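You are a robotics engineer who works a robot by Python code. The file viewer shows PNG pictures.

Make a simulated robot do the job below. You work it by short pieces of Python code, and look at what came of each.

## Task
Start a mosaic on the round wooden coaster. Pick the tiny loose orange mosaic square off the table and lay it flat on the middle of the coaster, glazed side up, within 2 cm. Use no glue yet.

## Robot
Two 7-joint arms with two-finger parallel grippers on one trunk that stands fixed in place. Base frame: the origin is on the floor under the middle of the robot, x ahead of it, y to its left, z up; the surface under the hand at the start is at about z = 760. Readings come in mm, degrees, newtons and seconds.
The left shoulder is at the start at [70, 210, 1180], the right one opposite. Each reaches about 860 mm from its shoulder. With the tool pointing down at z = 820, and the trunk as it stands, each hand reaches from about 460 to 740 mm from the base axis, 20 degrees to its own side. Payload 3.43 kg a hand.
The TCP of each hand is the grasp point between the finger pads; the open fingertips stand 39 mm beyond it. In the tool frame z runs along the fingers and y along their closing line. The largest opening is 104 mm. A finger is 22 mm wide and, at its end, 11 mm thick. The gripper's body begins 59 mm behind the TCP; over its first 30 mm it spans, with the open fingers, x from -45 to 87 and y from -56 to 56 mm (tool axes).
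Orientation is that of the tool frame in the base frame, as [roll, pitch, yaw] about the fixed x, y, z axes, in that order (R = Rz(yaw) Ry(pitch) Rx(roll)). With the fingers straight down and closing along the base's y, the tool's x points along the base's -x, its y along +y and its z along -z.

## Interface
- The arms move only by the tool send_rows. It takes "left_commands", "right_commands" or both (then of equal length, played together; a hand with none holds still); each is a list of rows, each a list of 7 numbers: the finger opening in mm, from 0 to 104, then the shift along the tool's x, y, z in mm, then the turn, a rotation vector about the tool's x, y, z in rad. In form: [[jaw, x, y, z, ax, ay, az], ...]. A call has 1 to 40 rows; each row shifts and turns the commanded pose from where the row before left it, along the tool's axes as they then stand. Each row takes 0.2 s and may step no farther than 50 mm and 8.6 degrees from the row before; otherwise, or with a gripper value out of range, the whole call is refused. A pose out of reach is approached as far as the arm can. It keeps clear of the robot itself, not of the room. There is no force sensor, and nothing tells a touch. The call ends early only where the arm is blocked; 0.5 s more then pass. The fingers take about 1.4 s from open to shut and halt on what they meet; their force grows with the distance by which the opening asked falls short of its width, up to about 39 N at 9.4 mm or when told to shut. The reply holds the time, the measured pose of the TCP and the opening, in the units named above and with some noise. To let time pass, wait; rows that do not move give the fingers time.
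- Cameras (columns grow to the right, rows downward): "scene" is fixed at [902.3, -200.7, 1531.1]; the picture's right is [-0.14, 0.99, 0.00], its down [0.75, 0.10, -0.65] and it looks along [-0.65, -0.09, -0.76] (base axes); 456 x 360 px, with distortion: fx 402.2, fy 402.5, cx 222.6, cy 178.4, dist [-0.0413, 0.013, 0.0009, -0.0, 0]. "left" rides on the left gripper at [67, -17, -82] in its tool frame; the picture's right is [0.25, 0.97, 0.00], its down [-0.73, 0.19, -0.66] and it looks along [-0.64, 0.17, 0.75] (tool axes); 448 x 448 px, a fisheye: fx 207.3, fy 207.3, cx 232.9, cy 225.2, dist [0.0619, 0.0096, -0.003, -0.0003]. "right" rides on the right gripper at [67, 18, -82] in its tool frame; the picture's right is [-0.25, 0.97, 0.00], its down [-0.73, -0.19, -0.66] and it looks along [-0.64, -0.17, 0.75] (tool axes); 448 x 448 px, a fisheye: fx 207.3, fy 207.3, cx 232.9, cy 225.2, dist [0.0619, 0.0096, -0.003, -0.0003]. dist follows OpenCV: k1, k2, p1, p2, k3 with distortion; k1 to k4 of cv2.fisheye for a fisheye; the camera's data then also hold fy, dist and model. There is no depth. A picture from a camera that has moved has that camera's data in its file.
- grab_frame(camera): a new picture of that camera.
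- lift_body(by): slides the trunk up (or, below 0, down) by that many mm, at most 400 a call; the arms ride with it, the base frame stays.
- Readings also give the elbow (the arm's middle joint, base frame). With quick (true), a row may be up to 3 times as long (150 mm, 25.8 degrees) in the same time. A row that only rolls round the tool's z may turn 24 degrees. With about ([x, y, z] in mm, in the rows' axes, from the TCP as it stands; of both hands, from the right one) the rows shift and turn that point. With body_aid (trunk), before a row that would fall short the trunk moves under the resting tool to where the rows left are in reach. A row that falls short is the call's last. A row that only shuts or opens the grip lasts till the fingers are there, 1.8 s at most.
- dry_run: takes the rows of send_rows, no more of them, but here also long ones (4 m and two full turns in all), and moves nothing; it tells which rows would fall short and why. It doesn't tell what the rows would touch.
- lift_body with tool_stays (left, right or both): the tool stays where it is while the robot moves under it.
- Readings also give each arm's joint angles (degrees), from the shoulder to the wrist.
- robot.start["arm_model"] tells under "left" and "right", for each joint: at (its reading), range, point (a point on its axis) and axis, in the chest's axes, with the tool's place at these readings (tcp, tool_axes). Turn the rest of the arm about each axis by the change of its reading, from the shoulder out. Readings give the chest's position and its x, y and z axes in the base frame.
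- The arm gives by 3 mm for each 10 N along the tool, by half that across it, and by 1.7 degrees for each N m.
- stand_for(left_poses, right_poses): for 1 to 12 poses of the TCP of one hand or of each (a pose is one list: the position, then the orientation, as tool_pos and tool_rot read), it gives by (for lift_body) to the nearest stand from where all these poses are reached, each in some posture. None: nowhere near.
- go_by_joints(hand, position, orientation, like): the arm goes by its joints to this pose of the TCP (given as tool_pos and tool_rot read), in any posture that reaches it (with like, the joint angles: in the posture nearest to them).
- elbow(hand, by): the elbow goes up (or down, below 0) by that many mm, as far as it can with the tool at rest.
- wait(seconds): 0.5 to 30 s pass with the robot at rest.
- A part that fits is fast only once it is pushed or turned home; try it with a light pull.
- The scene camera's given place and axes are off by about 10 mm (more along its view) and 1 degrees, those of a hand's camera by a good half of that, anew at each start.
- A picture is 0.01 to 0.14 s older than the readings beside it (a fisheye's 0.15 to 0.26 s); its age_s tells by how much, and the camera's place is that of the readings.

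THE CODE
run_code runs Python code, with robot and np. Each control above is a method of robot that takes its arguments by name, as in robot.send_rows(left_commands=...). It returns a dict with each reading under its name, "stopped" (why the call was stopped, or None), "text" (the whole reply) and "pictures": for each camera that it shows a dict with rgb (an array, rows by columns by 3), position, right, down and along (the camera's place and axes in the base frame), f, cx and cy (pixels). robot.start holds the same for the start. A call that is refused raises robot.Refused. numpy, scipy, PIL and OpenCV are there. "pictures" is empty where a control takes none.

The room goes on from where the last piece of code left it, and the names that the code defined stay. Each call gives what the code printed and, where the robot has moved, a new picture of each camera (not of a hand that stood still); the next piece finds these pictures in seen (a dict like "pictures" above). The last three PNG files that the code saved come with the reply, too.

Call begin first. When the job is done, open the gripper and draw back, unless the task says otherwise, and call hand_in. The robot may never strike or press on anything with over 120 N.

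Request:
begin()

```text
The code runs in /workdir/runs/start0.
time_s: 0.0
left_tool_pos: [377.0, -2.7, 1139.6]
left_tool_rot: [179.9, -0.1, 179.9]
left_finger_gap: 104.2
left_joint angles: [136.3, 9.3, -98.1, 112.6, -69.7, 41.6, -162.3]
left_elbow: [318.5, 236.9, 1432.8]
right_tool_pos: [416.9, -445.9, 957.4]
right_tool_rot: [180.0, 0.0, -180.0]
right_finger_gap: 104.2
right_joint angles: [-36.6, 121.2, 21.3, 109.4, -63.4, 16.8, 129.0]
right_elbow: [208.9, -509.5, 1319.0]
trunk travel left (down, up): [-675.0, 265.0]
chest position: [3.3, -2.3, 1178.8]
chest axes: [[1.0, 0.0, -0.0033], [0.0, 1.0, 0.0019], [0.0033, -0.0019, 1.0]]
at 0 s; pictures: scene, right, left
```

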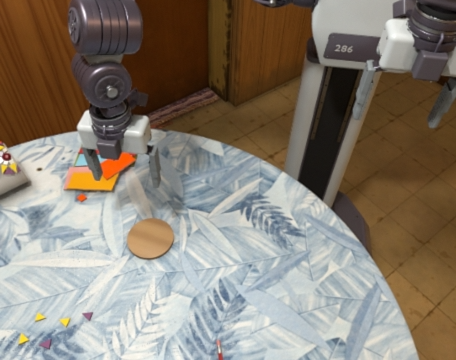

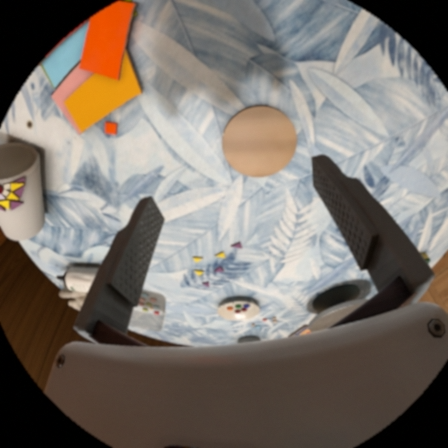

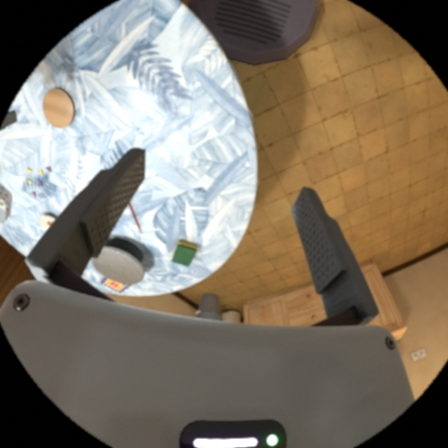

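```python
import numpy as np, cv2
from PIL import Image
from scipy.spatial.transform import Rotation as Rot
S=robot.start
print(S.keys())
P=S['pictures']
for k,p in P.items():
    print(k,{a:(b if a!='rgb' else b.shape) for a,b in p.items()})
def ray(p,u,v):
    K=np.array([[p['f'],0,p['cx']],[0,p.get('fy',p['f']),p['cy']],[0,0,1.]])
    d=np.array(p['dist'],float)
    pt=np.array([[[u,v]]],float)
    if len(d)==4: n=cv2.fisheye.undistortPoints(pt,K,d)[0,0]
    else: n=cv2.undistortPoints(pt,K,d)[0,0]
    r=n[0]*np.array(p['right'])+n[1]*np.array(p['down'])+np.array(p['along'])
    return np.array(p['position'],float), r/np.linalg.norm(r)
def onz(p,u,v,z):
    o,r=ray(p,u,v); return o+r*(z-o[2])/r[2]
def proj(p,X):
    X=np.atleast_2d(np.array(X,float))-np.array(p['position'])
    c=np.stack([X@np.array(p['right']),X@np.array(p['down']),X@np.array(p['along'])],1)
    K=np.array([[p['f'],0,p['cx']],[0,p.get('fy',p['f']),p['cy']],[0,0,1.]])
    d=np.array(p['dist'],float)
    if len(d)==4: o,_=cv2.fisheye.projectPoints(c[:,None,:],np.zeros(3),np.zeros(3),K,d)
    else: o,_=cv2.projectPoints(c,np.zeros(3),np.zeros(3),K,d)
    return o[:,0,:]
def crop(p,box,name,s=6):
    im=Image.fromarray(p['rgb']).crop(box); im=im.resize((im.width*s,im.height*s),Image.BICUBIC); im.save(name)
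crop(P['scene'],(30,130,200,270),'a.png',6)
crop(P['right'],(30,20,320,200),'b.png',4)
for z in (750,760,770):
    print(z,onz(P['scene'],81.5,198,z),onz(P['right'],111,129,z),onz(P['scene'],150,238,z),onz(P['right'],259,141,z),onz(P['left'],58,108,z))
```

```text
dict_keys(['stopped', 'text', 'time_s', 'left_tool_pos', 'left_tool_rot', 'left_finger_gap', 'left_joint angles', 'left_elbow', 'right_tool_pos', 'right_tool_rot', 'right_finger_gap', 'right_joint angles', 'right_elbow', 'trunk travel left (down, up)', 'chest position', 'chest axes', 'pictures', 'arm_model'])
scene {'position': array([ 902.3, -200.7, 1531.1]), 'right': array([-0.1365,  0.9906,  0.    ]), 'down': array([ 0.7513,  0.1035, -0.6517]), 'along': array([-0.6456, -0.089 , -0.7584]), 'f': 402.2, 'cx': 222.6, 'cy': 178.4, 'fy': 402.5, 'dist': array([-0.0413,  0.013 ,  0.0009, -0.    ,  0.    ]), 'model': 'radial', 'age_s': 0.041, 'rgb': (360, 456, 3)}
right {'position': array([ 350.1, -427.4, 1039.6]), 'right': array([2.527e-01, 9.675e-01, 3.000e-04]), 'down': array([ 0.7303, -0.191 ,  0.6557]), 'along': array([ 0.6346, -0.1655, -0.7549]), 'f': 207.3, 'cx': 232.9, 'cy': 225.2, 'fy': 207.3, 'dist': array([ 0.0619,  0.0096, -0.003 , -0.0003]), 'model': 'fisheye', 'age_s': 0.232, 'rgb': (448, 448, 3)}
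left {'position': array([ 310.6,  -19.8, 1221.8]), 'right': array([-0.2519,  0.9677,  0.001 ]), 'down': array([0.7305, 0.1894, 0.6562]), 'along': array([ 0.6348,  0.166 , -0.7546]), 'f': 207.3, 'cx': 232.9, 'cy': 225.2, 'fy': 207.3, 'dist': array([ 0.0619,  0.0096, -0.003 , -0.0003]), 'model': 'fisheye', 'age_s': 0.179, 'rgb': (448, 448, 3)}
750 [ 347.97549914 -628.89506357  750.        ] [ 365.47828626 -617.75509322  750.        ] [ 436.88358595 -431.6434154   750.        ] [ 449.74934249 -415.03573818  750.        ] [ 442.17795049 -435.68414821  750.        ]
760 [ 355.07221532 -623.41311422  760.        ] [ 364.94726809 -611.18205823  760.        ] [ 442.84206007 -428.68677201  760.        ] [ 446.30841216 -415.46268092  760.        ] [ 439.38910033 -426.86930828  760.        ]
770 [ 362.1689315  -617.93116487  770.        ] [ 364.41624992 -604.60902324  770.        ] [ 448.8005342  -425.73012862  770.        ] [ 442.86748182 -415.88962366  770.        ] [ 436.60025017 -418.05446834  770.        ]
at 0 s; pictures: a.png, b.png
```

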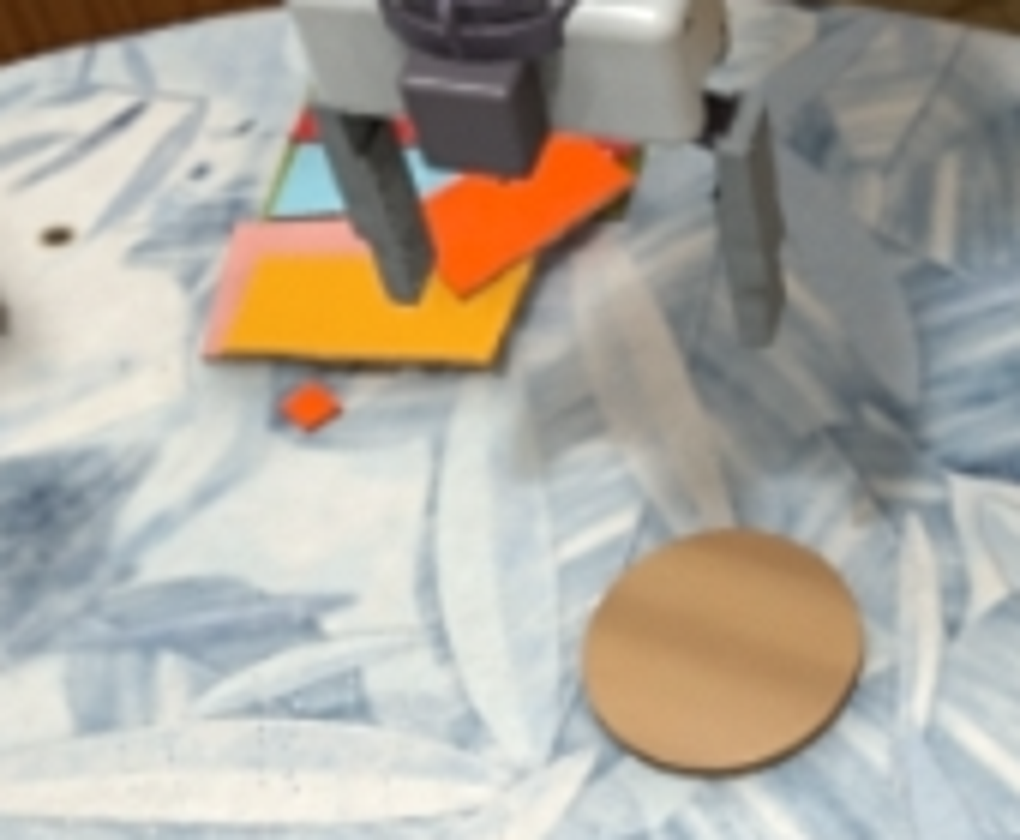

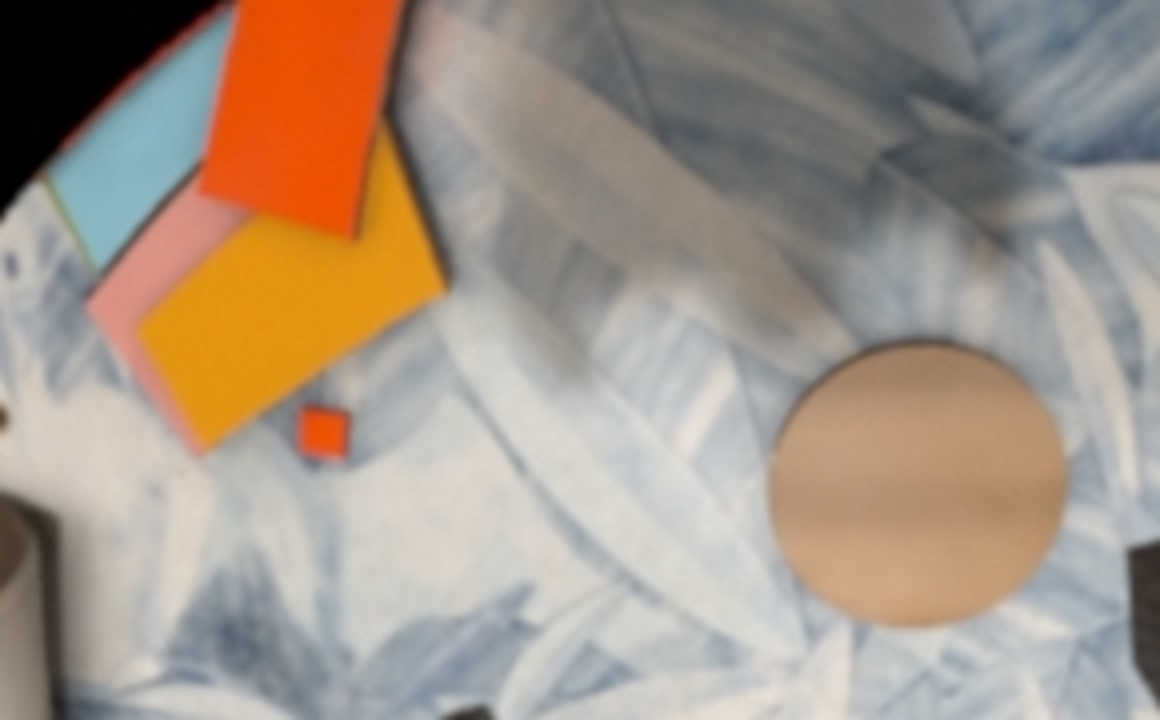

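```python
last=dict(S)
def Rof(rpy): return Rot.from_euler('xyz',rpy,degrees=True)
cmd={'p':np.array(S['right_tool_pos']),'R':Rof(S['right_tool_rot'])}
def plan(p0,R0,p1,R1,jaw,step=30,astep=7):
    p1=np.array(p1,float)
    rv=(R0.inv()*R1).as_rotvec()
    n=int(max(1,np.ceil(np.linalg.norm(p1-p0)/step),np.ceil(np.degrees(np.linalg.norm(rv))/astep)))
    rows=[];R=R0
    for i in range(n):
        d=R.inv().apply((p1-p0)/n)
        rows.append([jaw,*d,*(rv/n)])
        R=R*Rot.from_rotvec(rv/n)
    return [[float(x) for x in r] for r in rows]
def show(r):
    print(r['stopped'],r['time_s'],r['right_tool_pos'],r['right_tool_rot'],r['right_finger_gap'],r['right_joint angles'],r['chest position'])
def move(p,R=None,jaw=104,step=30,astep=7,extra=0):
    global last
    R=cmd['R'] if R is None else R
    rows=plan(cmd['p'],cmd['R'],p,R,jaw,step,astep)+[[jaw,0,0,0,0,0,0]]*extra
    r=robot.send_rows(right_commands=rows)
    cmd['p']=np.array(p,float);cmd['R']=R
    last=r;show(r)
    if r['stopped']: print(r['text'])
    return r
def down(yaw): return Rof([180,0,yaw])
print(onz(P['right'],20,200,760), onz(P['scene'],10,190,760))
print(robot.dry_run(right_commands=plan(cmd['p'],cmd['R'],[390,-600,900],down(180),104))['text'])
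r=move([390,-600,900],down(180))
print(r['text'])
```

```text
[ 395.60503579 -923.29742595  760.        ] [ 355.66016368 -811.16171454  760.        ]
every row is in reach
None 2.5 [389.0, -600.2, 901.7] [180.0, 0.0, -180.0] 104.2 [-38.9, 112.5, 8.9, 84.2, -59.4, 20.3, 99.4] [3.0, -2.7, 1178.8]
time_s: 2.5
left_tool_pos: [377.1, -2.5, 1139.5]
left_tool_rot: [179.9, -0.1, 179.9]
left_finger_gap: 104.2
left_joint angles: [136.3, 9.3, -98.2, 112.6, -69.8, 41.7, -162.4]
left_elbow: [317.7, 238.3, 1433.9]
right_tool_pos: [389.0, -600.2, 901.7]
right_tool_rot: [180.0, 0.0, -180.0]
right_finger_gap: 104.2
right_joint angles: [-38.9, 112.5, 8.9, 84.2, -59.4, 20.3, 99.4]
right_elbow: [180.7, -537.3, 1271.2]
right joints allow a turn about the tool's z of: [80.0, -310.0]
trunk travel left (down, up): [-675.0, 265.0]
chest position: [3.0, -2.7, 1178.8]
chest axes: [[1.0, 0.0, -0.0031], [0.0, 1.0, 0.0022], [0.0031, -0.0022, 1.0]]
at 2 s; pictures: scene, right
```

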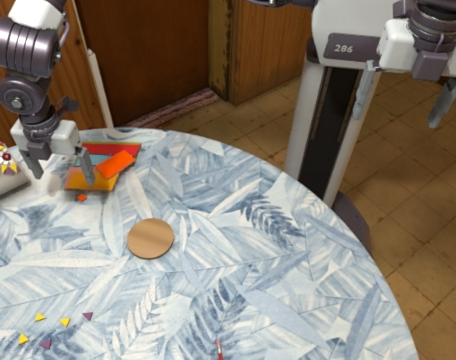

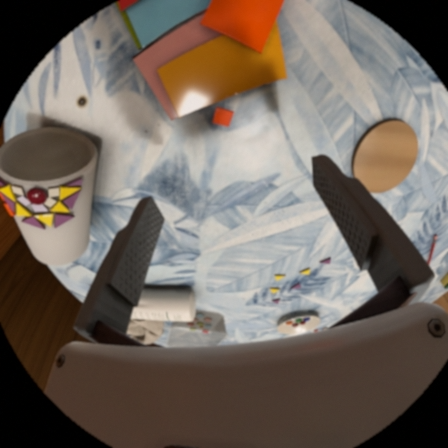

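```python
def tilemask(p,uv,rad=16):
    rgb=p['rgb'].astype(float)
    sc=rgb[...,0]-rgb[...,2]
    u,v=int(uv[0]),int(uv[1])
    m=(sc>0.5*sc[v-2:v+3,u-2:u+3].mean())
    n,l=cv2.connectedComponents(m.astype(np.uint8))
    mm=l==l[v,u]
    ys,xs=np.nonzero(mm)
    return mm,np.array([xs.mean(),ys.mean()]),len(xs)
def tri(rs):
    A=np.zeros((3,3));b=np.zeros(3)
    for o,r in rs:
        M=np.eye(3)-np.outer(r,r);A+=M;b+=M@o
    X=np.linalg.solve(A,b)
    return X,[round(float(np.linalg.norm(np.cross(X-o,r))),1) for o,r in rs]
V=[(P['right'],(111,129)),(seen['right'],(223,117))]
rs=[]
for p,uv in V:
    m,c,n=tilemask(p,uv);print(c,n);rs.append(ray(p,*c))
print(tri(rs))
crop(seen['right'],(150,60,300,180),'a.png',7)
r=move([390,-590,850],down(180))
g=robot.grab_frame(camera='right')['pictures']['right']
print(g['position'],proj(g,tri(rs)[0]))
```

```text
[110.22727273 127.79090909] 110
[222.45038168 116.5       ] 262
(array([ 361.71766261, -601.80297831,  774.35160805]), [0.5, 0.5])
None 3.4 [389.9, -590.6, 852.1] [180.0, 0.0, -180.0] 104.2 [-49.5, 112.1, 12.3, 84.6, -51.8, 17.5, 102.8] [5.0, -4.5, 1179.0]
[ 322.8 -570.1  934.1] [[205.43938087 134.46256762]]
at 3 s; pictures: scene, right, a.png
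```

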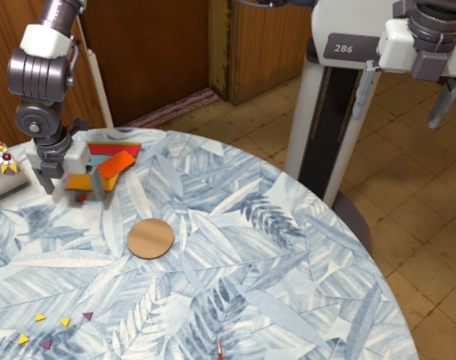

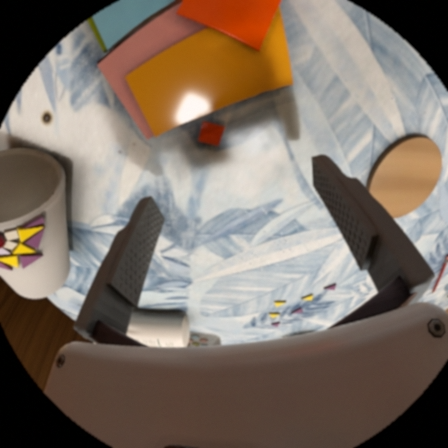

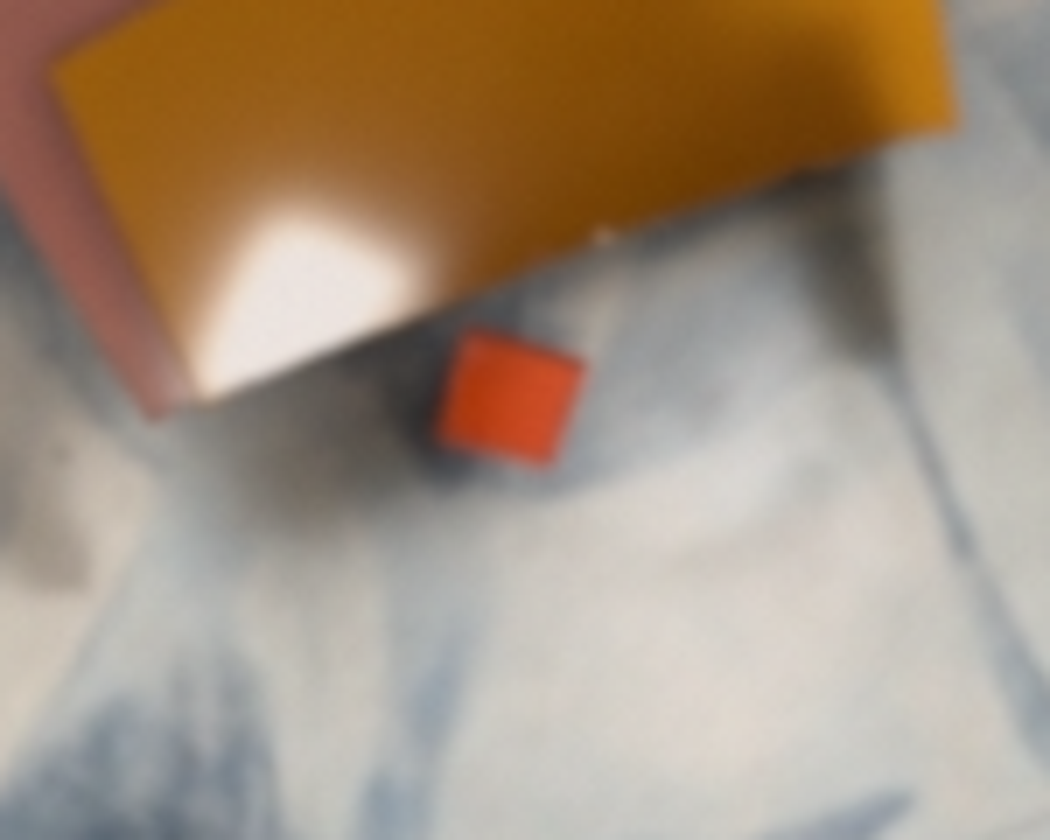

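```python
views=[]
def snap():
    w=robot.wait(seconds=0.6)
    r=robot.grab_frame(camera='right')
    p=r['pictures']['right']
    p=dict(p)
    src=r if 'right_tool_pos' in r else w
    p['tp']=np.array(src['right_tool_pos']);p['tr']=Rof(src['right_tool_rot']);p['gap']=src['right_finger_gap']
    views.append(p);return p
p=snap()
print(p['tp'],p['tr'].inv().apply(p['position']-p['tp']))
def pose(yaw,tx=0,ty=0): return down(yaw)*Rot.from_rotvec(np.radians([tx,ty,0]))
L=[([390,-570,880],pose(215)),([380,-560,880],pose(150)),([370,-560,880],pose(110)),([380,-540,880],pose(150,0,-20)),([400,-540,880],pose(180,20,0)),([400,-540,880],pose(180,-20,0)),([420,-520,880],pose(180,0,20)),([440,-470,870],pose(180)),([350,-560,870],pose(180))]
p0,R0=cmd['p'],cmd['R']
for pp,RR in L:
    print(robot.dry_run(right_commands=plan(p0,R0,pp,RR,104))['text']);p0,R0=np.array(pp,float),RR
    break
for pp,RR in L:
    t=robot.dry_run(right_commands=plan(cmd['p'],cmd['R'],pp,RR,104))['text']
    if 'every row is in reach' not in t: print('skip',pp,t);continue
    r=move(pp,RR)
    if r['stopped']: break
    snap()
ims=[v['rgb'] for v in views]
while len(ims)%4: ims.append(np.zeros_like(ims[0]))
Image.fromarray(np.vstack([np.hstack(ims[i:i+4]) for i in range(0,len(ims),4)])).save('a.png')
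```

```text
[ 389.6 -590.2  851. ] [ 66.5  20.6 -83. ]
every row is in reach
None 5.7 [389.8, -569.5, 882.7] [-179.9, 0.0, -144.8] 104.2 [-39.8, 115.0, 4.5, 91.6, -51.4, 17.7, 72.9] [4.8, -4.1, 1179.0]
None 8.8 [378.8, -560.1, 880.0] [179.9, -0.1, 149.7] 104.2 [-39.4, 108.2, 13.7, 93.9, -61.9, 12.2, 135.7] [4.8, -4.4, 1179.0]
None 11.6 [369.2, -558.8, 882.3] [-179.9, -0.4, 110.0] 104.2 [-41.1, 102.6, 22.6, 94.4, -70.1, 8.1, 172.8] [4.8, -4.4, 1179.2]
None 14.1 [379.3, -539.0, 881.9] [180.0, 19.9, 150.1] 104.2 [-26.5, 83.9, 24.8, 112.7, -76.8, -20.8, 136.7] [2.8, -2.4, 1179.9]
None 16.4 [400.0, -539.9, 880.6] [-160.1, 0.1, 179.8] 104.2 [-50.0, 119.3, 19.6, 105.7, -64.4, -7.2, 126.4] [4.6, -2.2, 1178.0]
None 18.7 [399.2, -538.3, 881.4] [159.9, -0.1, -179.8] 104.2 [-50.9, 110.3, 20.2, 79.0, -57.5, 38.2, 97.3] [4.4, -3.2, 1178.4]
None 20.8 [418.8, -521.1, 882.0] [179.7, -20.0, 179.8] 104.2 [-63.7, 133.0, 19.5, 75.9, -64.7, 36.6, 108.4] [4.4, -2.2, 1177.5]
None 22.7 [439.4, -467.2, 872.8] [-180.0, -0.1, 179.9] 104.2 [-55.3, 120.5, 26.8, 99.0, -55.7, 11.7, 123.6] [4.2, -2.4, 1177.5]
None 24.7 [349.4, -558.7, 871.6] [179.9, -0.1, -180.0] 104.2 [-34.1, 99.2, 16.7, 97.3, -71.4, 5.3, 102.3] [4.1, -2.9, 1179.7]
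at 25 s; pictures: scene, right, a.png
```

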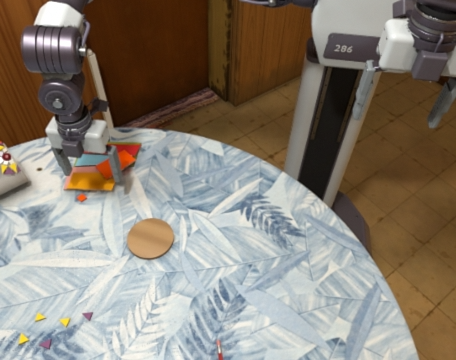

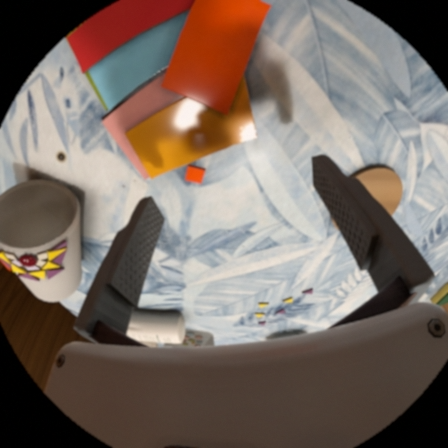

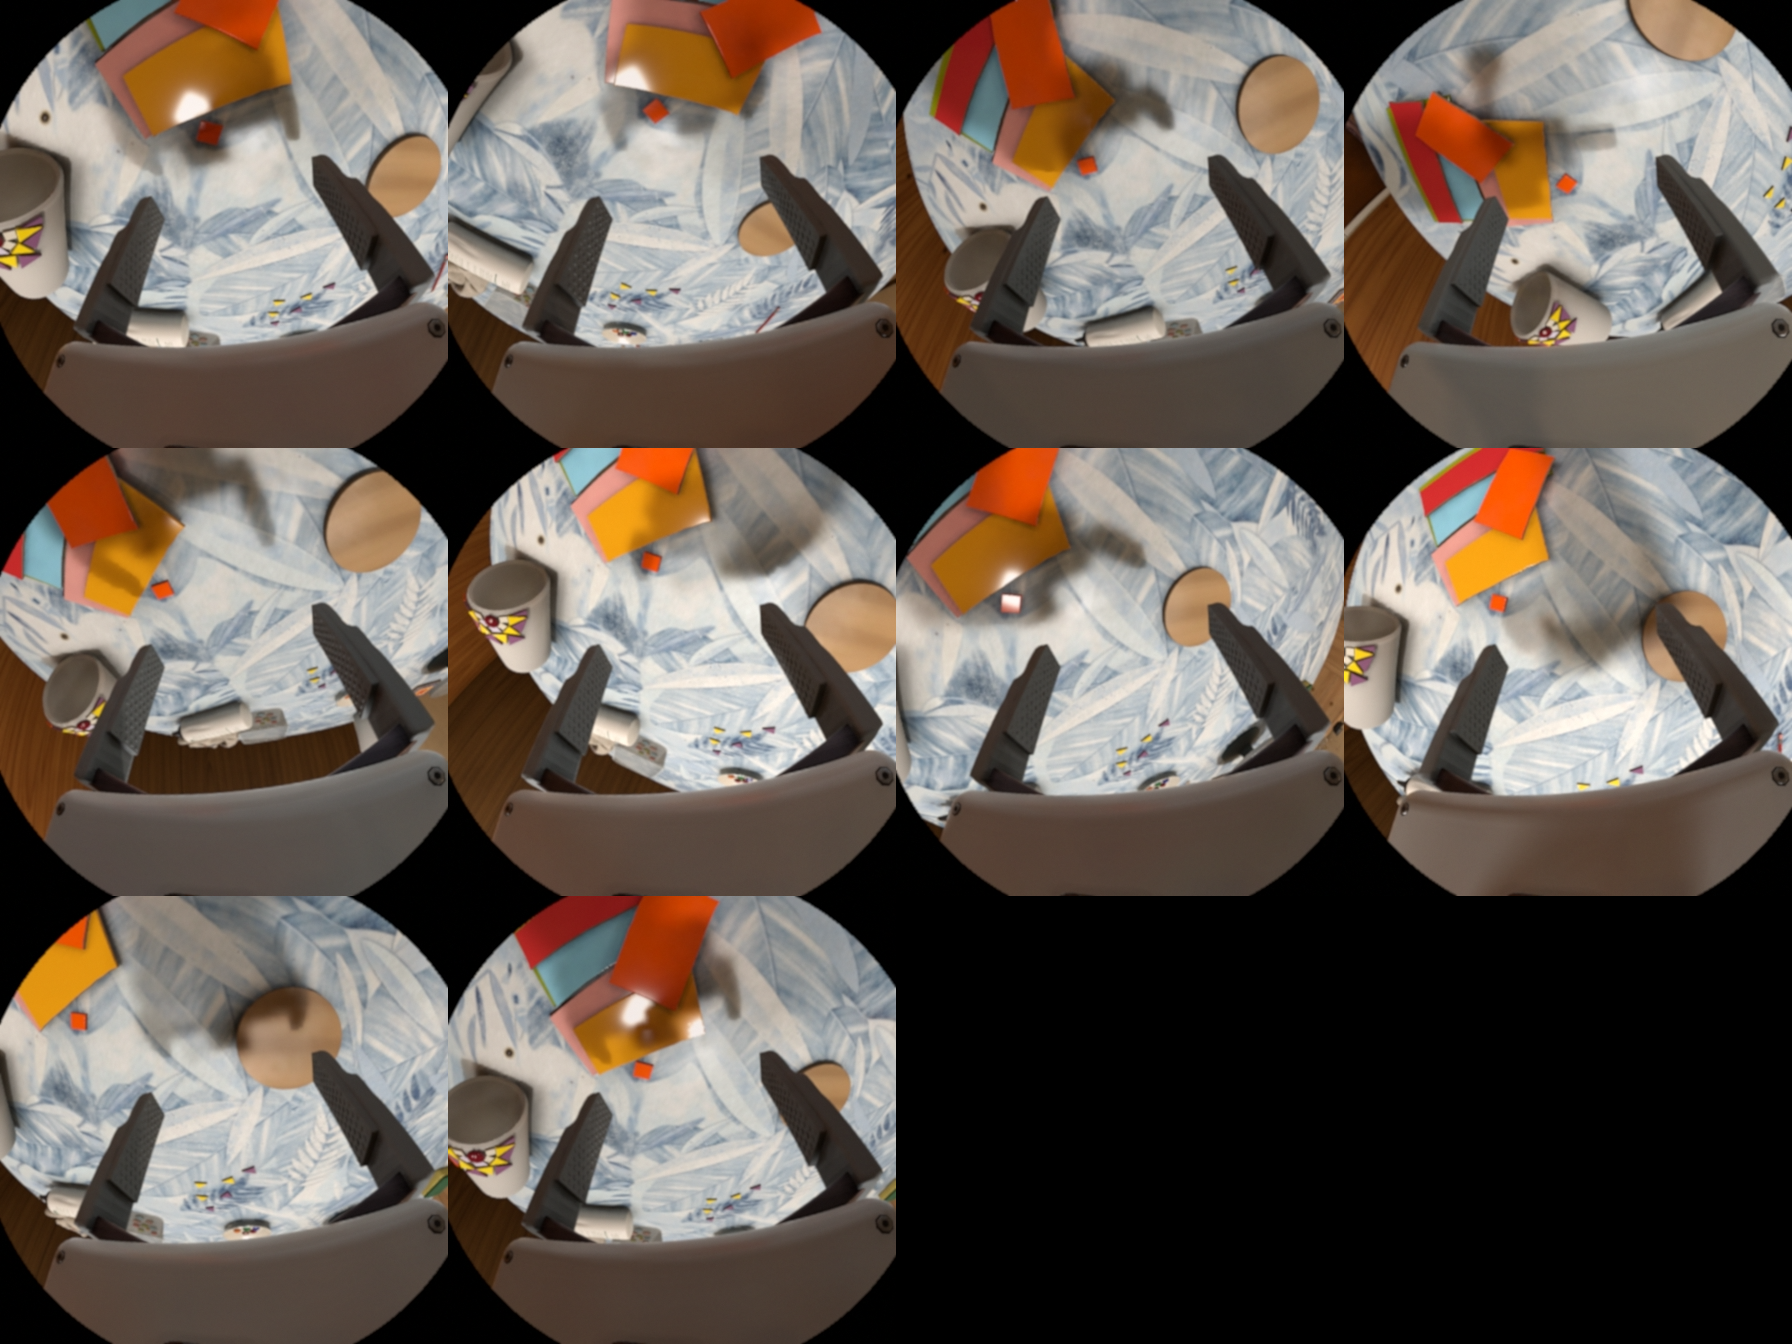

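```python
from scipy.optimize import least_squares
for v in views: print(np.round(v['tr'].inv().apply(v['position']-v['tp']),1),np.round(v['tr'].inv().apply(v['along']),3),np.round(v['tr'].inv().apply(v['right']),3))
def corr(p,th):
    C=np.array([p['right'],p['down'],p['along']]).T
    U,_,Vt=np.linalg.svd(C);C=U@Vt
    q=dict(p);q['position']=np.array(p['position'])+C@th[:3]
    C2=C@Rot.from_rotvec(th[3:6]).as_matrix()
    q['right'],q['down'],q['along']=C2.T
    return q
def ortho(p,z,x0,x1,y0,y1,res=1.0,img=None,interp=cv2.INTER_CUBIC):
    # rows: x increasing downward, cols: y increasing rightward
    xs=np.arange(x0,x1,res);ys=np.arange(y0,y1,res)
    X,Y=np.meshgrid(xs,ys,indexing='ij')
    uv=proj(p,np.stack([X.ravel(),Y.ravel(),np.full(X.size,z)],1)).reshape(*X.shape,2).astype(np.float32)
    return cv2.remap(p['rgb'] if img is None else img,uv[...,0],uv[...,1],interp)
hm=np.zeros((448,448),np.uint8);cv2.circle(hm,(233,225),215,255,-1)
cv2.fillPoly(hm,[np.array([(140,190),(172,205),(165,250),(140,325),(300,325),(345,290),(305,190),(305,148),(335,148),(400,200),(448,260),(448,448),(0,448),(65,320),(105,235)])],0)
sift=cv2.SIFT_create(contrastThreshold=0.01)
box=(230,620,-760,-300)
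F=[]
for v in views:
    o=ortho(v,765,*box);m=ortho(v,765,*box,img=hm,interp=cv2.INTER_NEAREST)
    oi=o.astype(int);col=(oi[...,0]-oi[...,2]>35)
    m[cv2.dilate(col.astype(np.uint8),np.ones((13,13)))>0]=0
    m=cv2.erode(m,np.ones((9,9)))
    g=cv2.createCLAHE(3,(6,6)).apply(cv2.cvtColor(o,cv2.COLOR_RGB2GRAY))
    k,d=sift.detectAndCompute(g,m)
    xy=np.array([[box[0]+a.pt[1],box[2]+a.pt[0],765] for a in k])
    F.append((xy,d,proj(v,xy)))
M=[]
bf=cv2.BFMatcher()
for i in range(len(views)):
    for j in range(i+1,len(views)):
        for a,b in bf.knnMatch(F[i][1],F[j][1],k=2):
            if a.distance<0.7*b.distance and np.linalg.norm(F[i][0][a.queryIdx]-F[j][0][a.trainIdx])<25:
                M.append((i,j,*F[i][2][a.queryIdx],*F[j][2][a.trainIdx]))
M=np.array(M);print(len(M))
K=np.array([[207.3,0,232.9],[0,207.3,225.2],[0,0,1.]]);D=np.array(views[0]['dist'])
def und(uv):
    n=cv2.fisheye.undistortPoints(np.array(uv,float).reshape(-1,1,2),K,D)[:,0];n=np.c_[n,np.ones(len(n))];return n/np.linalg.norm(n,axis=1)[:,None]
na,nb=und(M[:,2:4]),und(M[:,4:6]);I=M[:,0].astype(int);J=M[:,1].astype(int)
NV=len(views)
def cams(x):
    O=[];C=[]
    for i,v in enumerate(views[:NV]):
        q=corr(v,x[:6]+x[7+6*i:13+6*i]);O.append(q['position']);C.append(np.array([q['right'],q['down'],q['along']]).T)
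    return np.array(O),np.array(C)
def res(x):
    O,C=cams(x);z=x[6]
    ra=np.einsum('nij,nj->ni',C[I],na);rb=np.einsum('nij,nj->ni',C[J],nb)
    ta=(z-O[I,2])/ra[:,2];tb=(z-O[J,2])/rb[:,2]
    A=O[I]+ra*ta[:,None];B=O[J]+rb*tb[:,None]
    w=207/np.hypot(ta/np.abs(ra[:,2])**.5,tb/np.abs(rb[:,2])**.5)
    e=((A-B)[:,:2]*w[:,None]).ravel()/0.7
    pv=x[7:].reshape(-1,6)/np.array([.5,.5,.5,.002,.002,.002])
    return np.r_[e,x[:3]/6,x[3:6]/0.012,pv.ravel()]
x0=np.zeros(7+6*NV);x0[6]=765
s=least_squares(res,x0,loss='soft_l1',x_scale='jac')
th=s.x[:6];zt=s.x[6]
print(th[:3],np.degrees(th[3:]),zt,np.median(np.abs(s.fun[:2*len(M)]))*.7)
print(np.sqrt(np.diag(np.linalg.inv(s.jac.T@s.jac)))[:7])
print(np.round(s.x[7:].reshape(-1,6)*[1,1,1,57.3,57.3,57.3],2))
CV=[corr(v,th+s.x[7+6*i:13+6*i]) for i,v in enumerate(views)]
ims=[ortho(q,zt+3,325,405,-655,-575,0.25) for q in CV]
Image.fromarray(np.vstack([np.hstack(ims[:5]),np.hstack(ims[5:10])])).save('a.png')
```

```text
[ 66.5  20.6 -83. ] [-0.634 -0.163  0.756] [-0.252  0.968 -0.003]
[ 65.4  19.3 -80. ] [-0.634 -0.168  0.755] [-0.255  0.967  0.001]
[ 66.9  18.3 -81.8] [-0.635 -0.165  0.754] [-0.252  0.968 -0.001]
[ 67.3  17.7 -80.6] [-0.637 -0.167  0.753] [-0.256  0.967 -0.002]
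[ 66.8  18.4 -80.5] [-0.636 -0.167  0.754] [-0.253  0.967  0.001]
[ 66.9  17.2 -82.7] [-0.634 -0.167  0.755] [-0.253  0.967  0.001]
[ 65.4  18.3 -81.7] [-0.636 -0.167  0.754] [-0.254  0.967 -0.   ]
[ 66.7  19.4 -82.5] [-0.636 -0.166  0.754] [-0.254  0.967 -0.002]
[ 66.   17.6 -80.6] [-0.636 -0.166  0.754] [-0.252  0.968  0.   ]
[ 65.1  17.4 -82.7] [-0.635 -0.166  0.754] [-0.252  0.968  0.001]
7157
[-1.15518765 -3.62557177  4.46713818] [-0.03021505  0.90721818  0.85612113] 761.9493393775327 0.12297541327794739
[4.39704210e-01 7.49014644e-01 1.15398625e+00 1.09643843e-03
 2.02189259e-03 2.13376860e-03 1.18403680e+00]
[[-1.18  0.5   1.93 -0.06 -0.1  -0.02]
 [-0.39  0.15  0.03 -0.09 -0.05 -0.06]
 [ 0.52  0.05 -0.5   0.07 -0.06  0.08]
 [-0.14  0.1  -0.14  0.12 -0.01  0.01]
 [-0.    0.74 -0.05 -0.05  0.05  0.01]
 [ 0.52 -0.23  1.41  0.05  0.04 -0.  ]
 [ 0.18 -0.55 -0.07  0.    0.13  0.06]
 [ 0.04 -0.03  0.7   0.05 -0.01 -0.03]
 [-0.57 -0.05 -0.72 -0.03  0.01  0.01]
 [ 0.49 -0.73 -0.51 -0.03  0.04 -0.02]]
at 25 s; pictures: a.png
```

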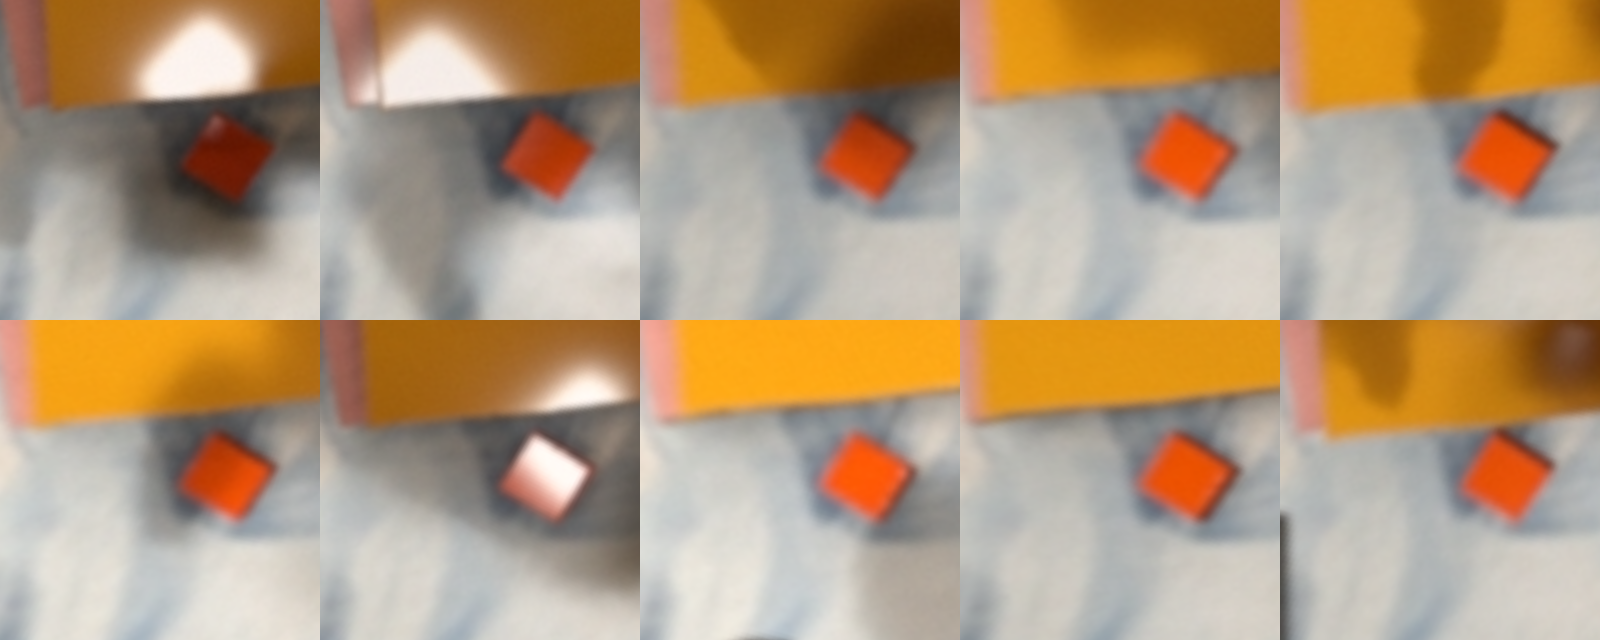

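```python
ims=[]
for z in (765,770,775,780):
    ims.append(np.mean([ortho(q,z,290,400,-670,-510,0.25).astype(float) for q in [CV[i] for i in (2,3,4,5,7,9)]],0).astype(np.uint8))
Image.fromarray(np.vstack([np.hstack(ims[:2]),np.hstack(ims[2:])])).save('a.png')
r=move([380,-598,850],down(187),jaw=34,extra=5)
p=snap()
q=corr(p,th)
def tool2img(q,pts):
    return proj(q,q['tp']+q['tr'].apply(np.array(pts,float)))
def overlay(q,box,name,s=7,extra=None):
    im=np.array(Image.fromarray(q['rgb']).crop(box).resize(((box[2]-box[0])*s,(box[3]-box[1])*s),Image.BICUBIC))
    h=q['gap']/2
    def poly(uv,c):
        uv=(uv+0.5-np.array(box[:2]))*s-0.5
        cv2.polylines(im,[np.round(uv).astype(np.int32)],True,c,1,cv2.LINE_AA)
    for sg in (1,-1):
        poly(tool2img(q,[(11,sg*h,39),(11,sg*(h+11),39),(-11,sg*(h+11),39),(-11,sg*h,39)]),(0,255,0))
    if extra is not None:
        for e in extra: poly(proj(q,e),(0,255,255))
    Image.fromarray(im).save(name)
overlay(q,(160,100,320,260),'b.png')
```

```text
None 26.9 [378.6, -597.5, 851.8] [-179.9, 0.1, -172.9] 33.9 [-48.7, 107.5, 17.1, 84.4, -57.9, 14.2, 91.5] [4.5, -2.7, 1179.7]
at 27 s; pictures: scene, right, a.png, b.png
```

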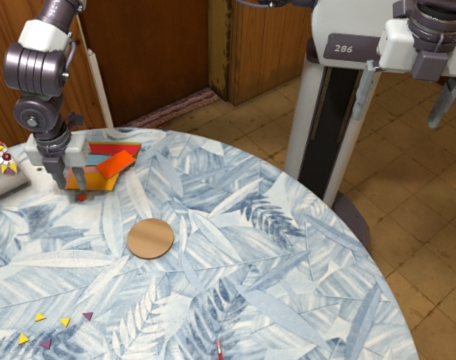

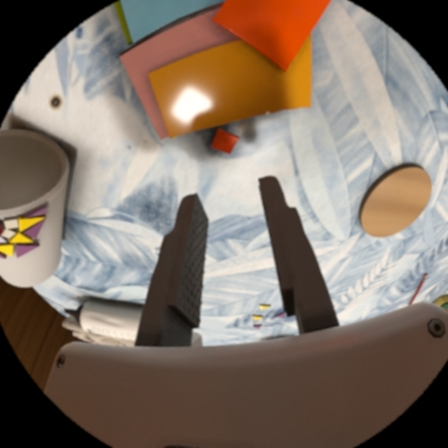

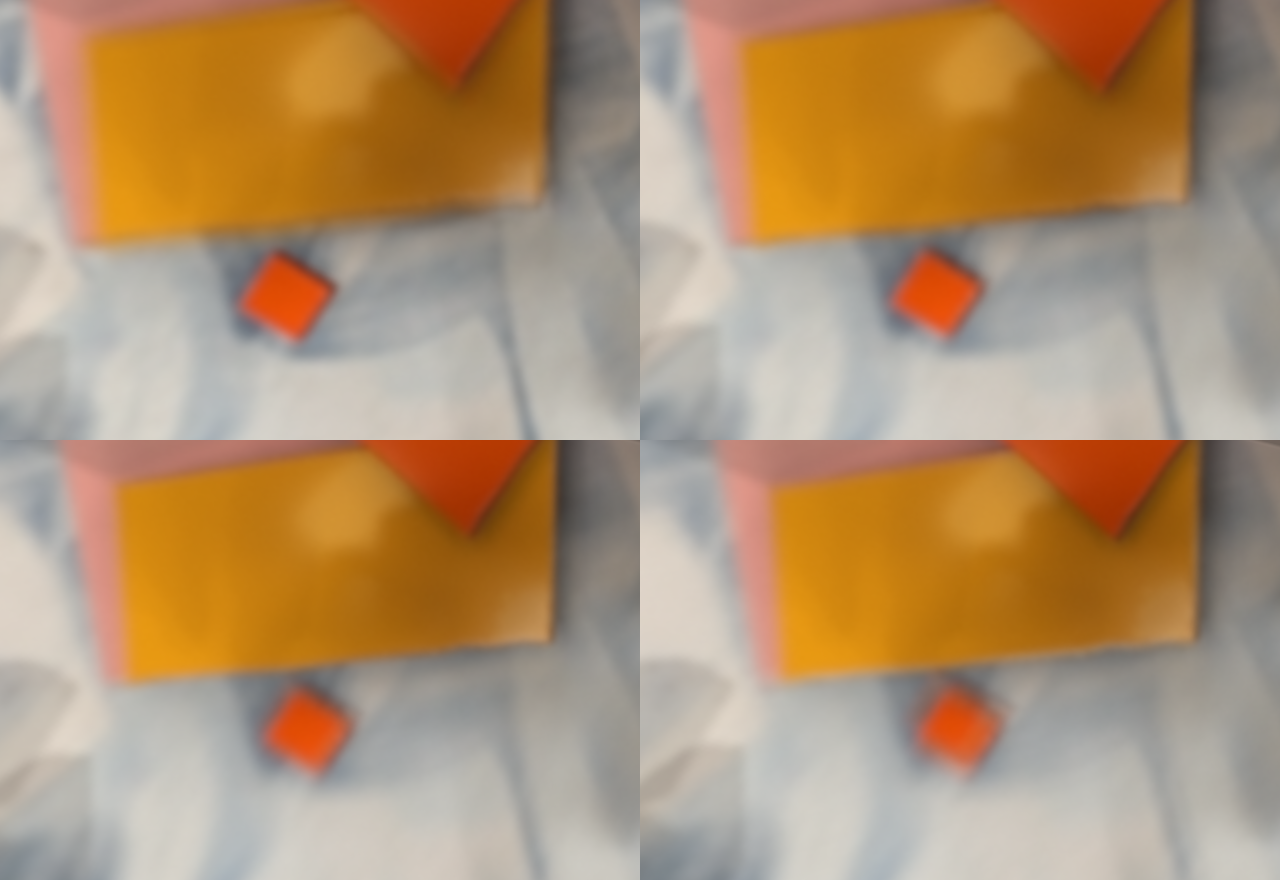

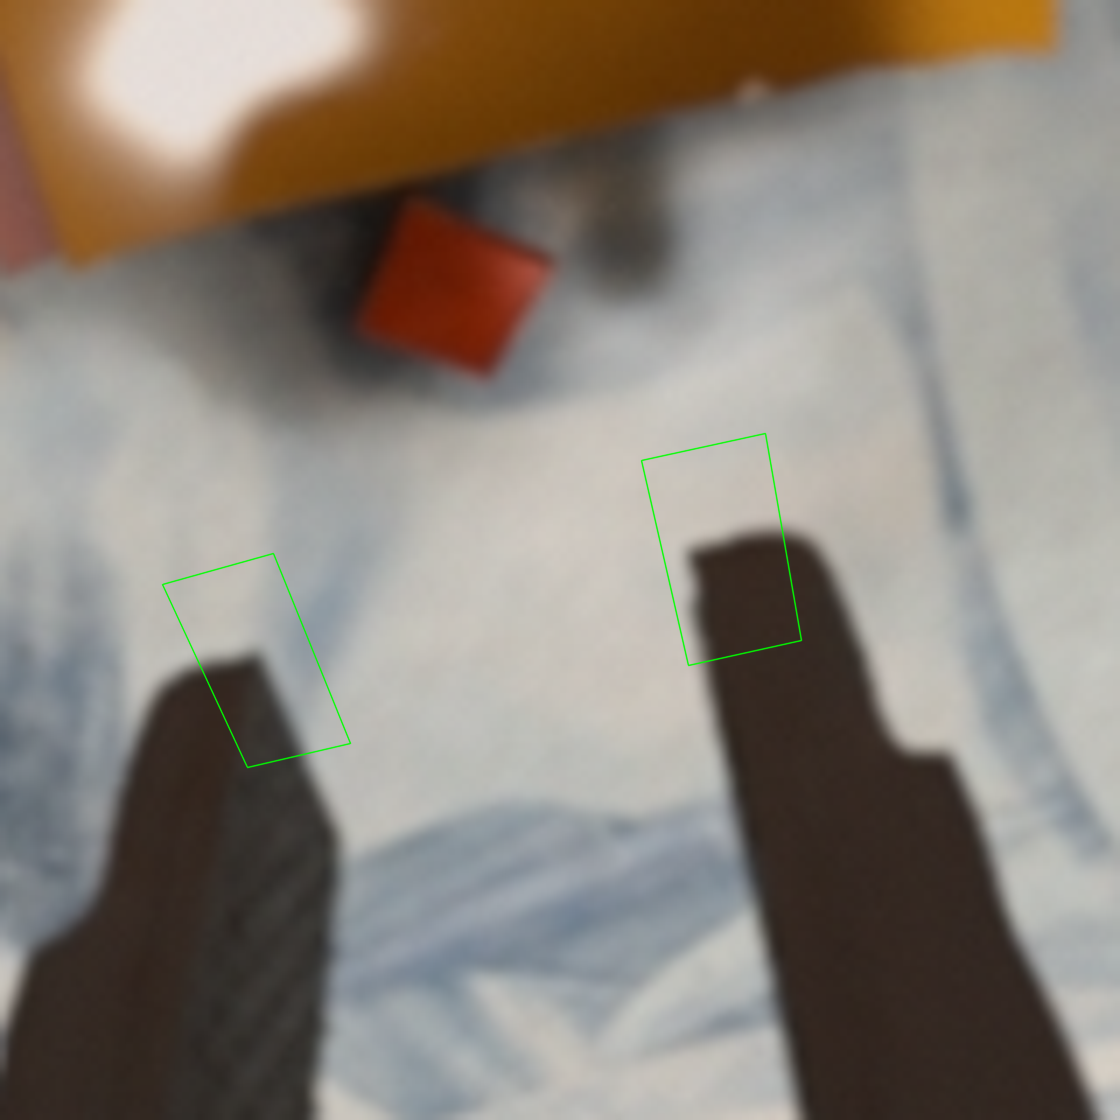

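```python
crop(views[8],(120,130,370,290),'a.png',5)
crop(views[-1],(160,160,320,340),'b.png',6)
def toolray(q,u,v):
    o,r=ray(q,u,v);return q['tr'].inv().apply(o-q['tp']),q['tr'].inv().apply(r)
def ony(q,u,v,y):
    o,r=toolray(q,u,v);return np.round(o+r*(y-o[1])/r[1],1)
for nm,qq in (('nom',views[-1]),('corr',corr(views[-1],th))):
    print(nm,toolray(qq,200,200)[0])
    print(ony(qq,160+259/7-.5,100+655/7-.5,-17),ony(qq,160+338/7-.5,100+835/7-.5,-17),ony(qq,160+690/7-.5,100+550/7-.5,17))
    print(ony(qq,152,197,-52),ony(qq,164,219,-52),ony(qq,312,157,52))
print(robot.start['arm_model']['right'])
```

```text
nom [ 66.04832788  18.58023492 -83.04795756]
[ 11.4 -17.   15.5] [ -8.2 -17.   15.7] [-175.2   17.   355.5]
[  9.7 -52.   28.6] [ -9.3 -52.   27.8] [11.8 52.  28. ]
corr [ 66.14490963  17.40941486 -77.29866151]
[  9.5 -17.   24.1] [-10.6 -17.   24.2] [  79.7   17.  -101.5]
[  8.2 -52.   37.3] [-11.1 -52.   36.3] [12.9 52.  29.3]
{'at': [-36.59, 121.19, 21.3, 109.42, -63.45, 16.77, 128.97], 'range': [[-66.0, 170.0], [-23.0, 147.0], [-147.0, 147.0], [2.0, 144.0], [-84.0, 84.0], [-115.0, 115.0], [-172.0, 172.0]], 'point': [[66.1, -136.6, 0.7], [66.1, -207.3, 0.9], [98.9, -298.3, 45.4], [203.6, -505.1, 140.3], [395.6, -424.8, 54.4], [409.7, -442.0, -18.0], [410.1, -442.1, -73.0]], 'axis': [[0.0, -1.0, 0.0019], [-0.8049, 0.0011, 0.5934], [0.3073, -0.8547, 0.4184], [0.1805, 0.4841, 0.8562], [0.6005, -0.7437, 0.2939], [0.7775, 0.6288, 0.0027], [0.0056, -0.0027, -1.0]], 'slides': [False, False, False, False, False, False, False], 'tcp': [410.9, -442.5, -217.5], 'tool_axes': [[-1.0, 0.0, -0.0056], [0.0, 1.0, -0.0027], [0.0056, -0.0027, -1.0]]}
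at 27 s; pictures: a.png, b.png
```

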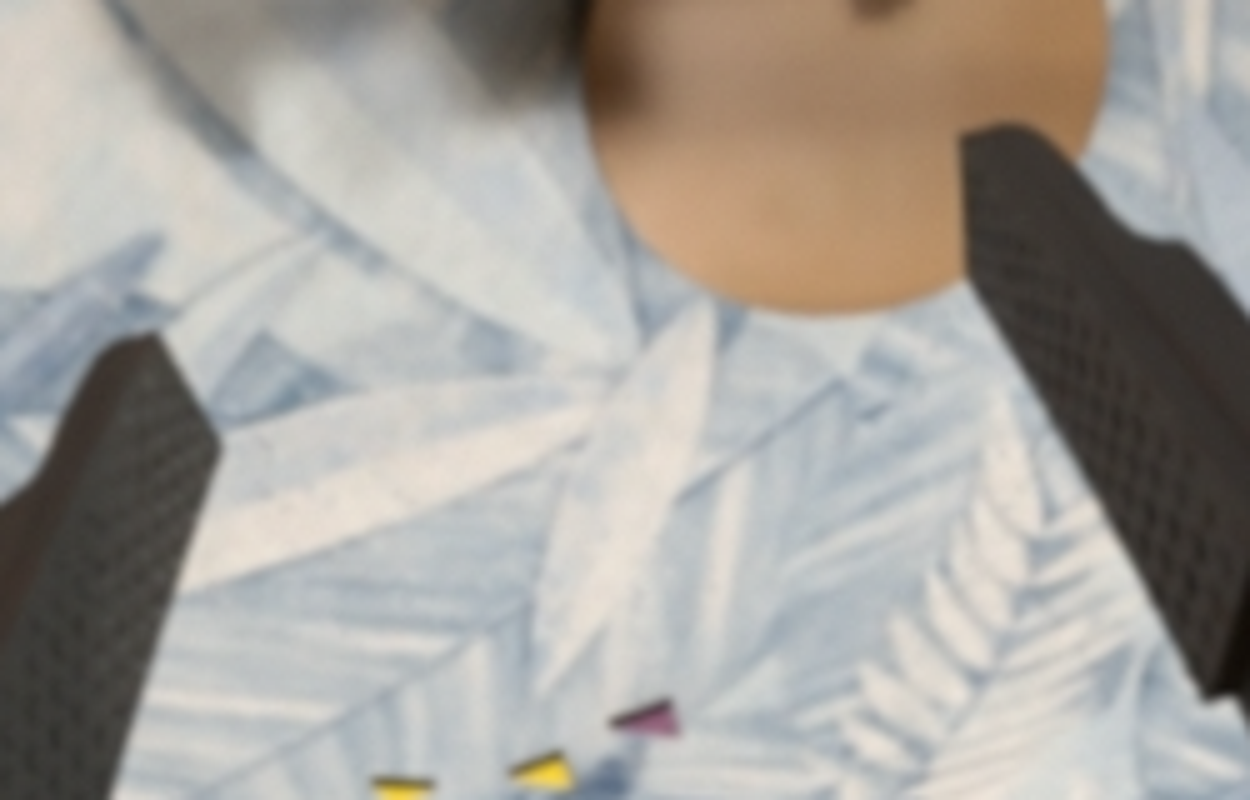

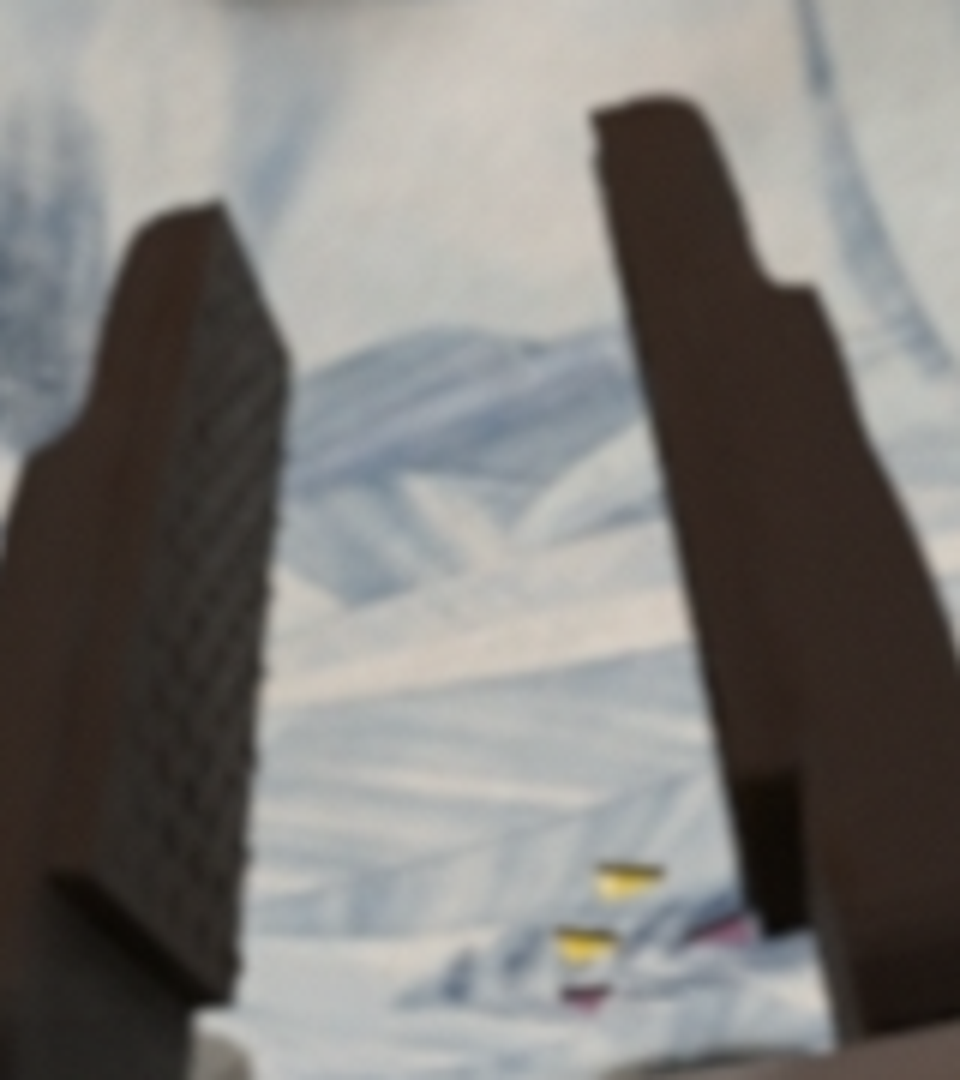

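```python
r=move([410,-570,850],down(187),jaw=34)
G=[]
for gp in (104,70,44,34,28,24,20,16,12,6,0):
    robot.send_rows(right_commands=[[gp,0,0,0,0,0,0]])
    p=snap();G.append(p);print(gp,p['gap'],p['tp'])
ims=[np.array(Image.fromarray(p['rgb']).crop((180,160,300,250)).resize((600,450),Image.BICUBIC)) for p in G[2:]]
Image.fromarray(np.vstack([np.hstack(ims[i:i+3]) for i in (0,3,6)])).save('a.png')
```

```text
None 28.9 [410.4, -568.6, 853.6] [-179.9, 0.2, -172.9] 33.9 [-54.5, 112.9, 20.9, 85.3, -54.8, 15.5, 98.0] [3.2, -3.1, 1179.3]
104 103.4 [ 407.8 -568.2  853.7]
70 69.6 [ 407.8 -568.4  853.1]
44 43.5 [ 409.5 -567.5  853. ]
34 33.7 [ 409.6 -567.7  852.6]
28 27.7 [ 409.7 -567.9  852.8]
24 23.5 [ 409.4 -567.7  852.8]
20 19.9 [ 409.3 -567.4  853.1]
16 15.5 [ 409.6 -569.3  852.9]
12 11.5 [ 407.8 -568.9  852.1]
6 5.7 [ 407.9 -568.7  852.1]
0 0.0 [ 407.6 -569.   852. ]
at 45 s; pictures: scene, right, a.png
```

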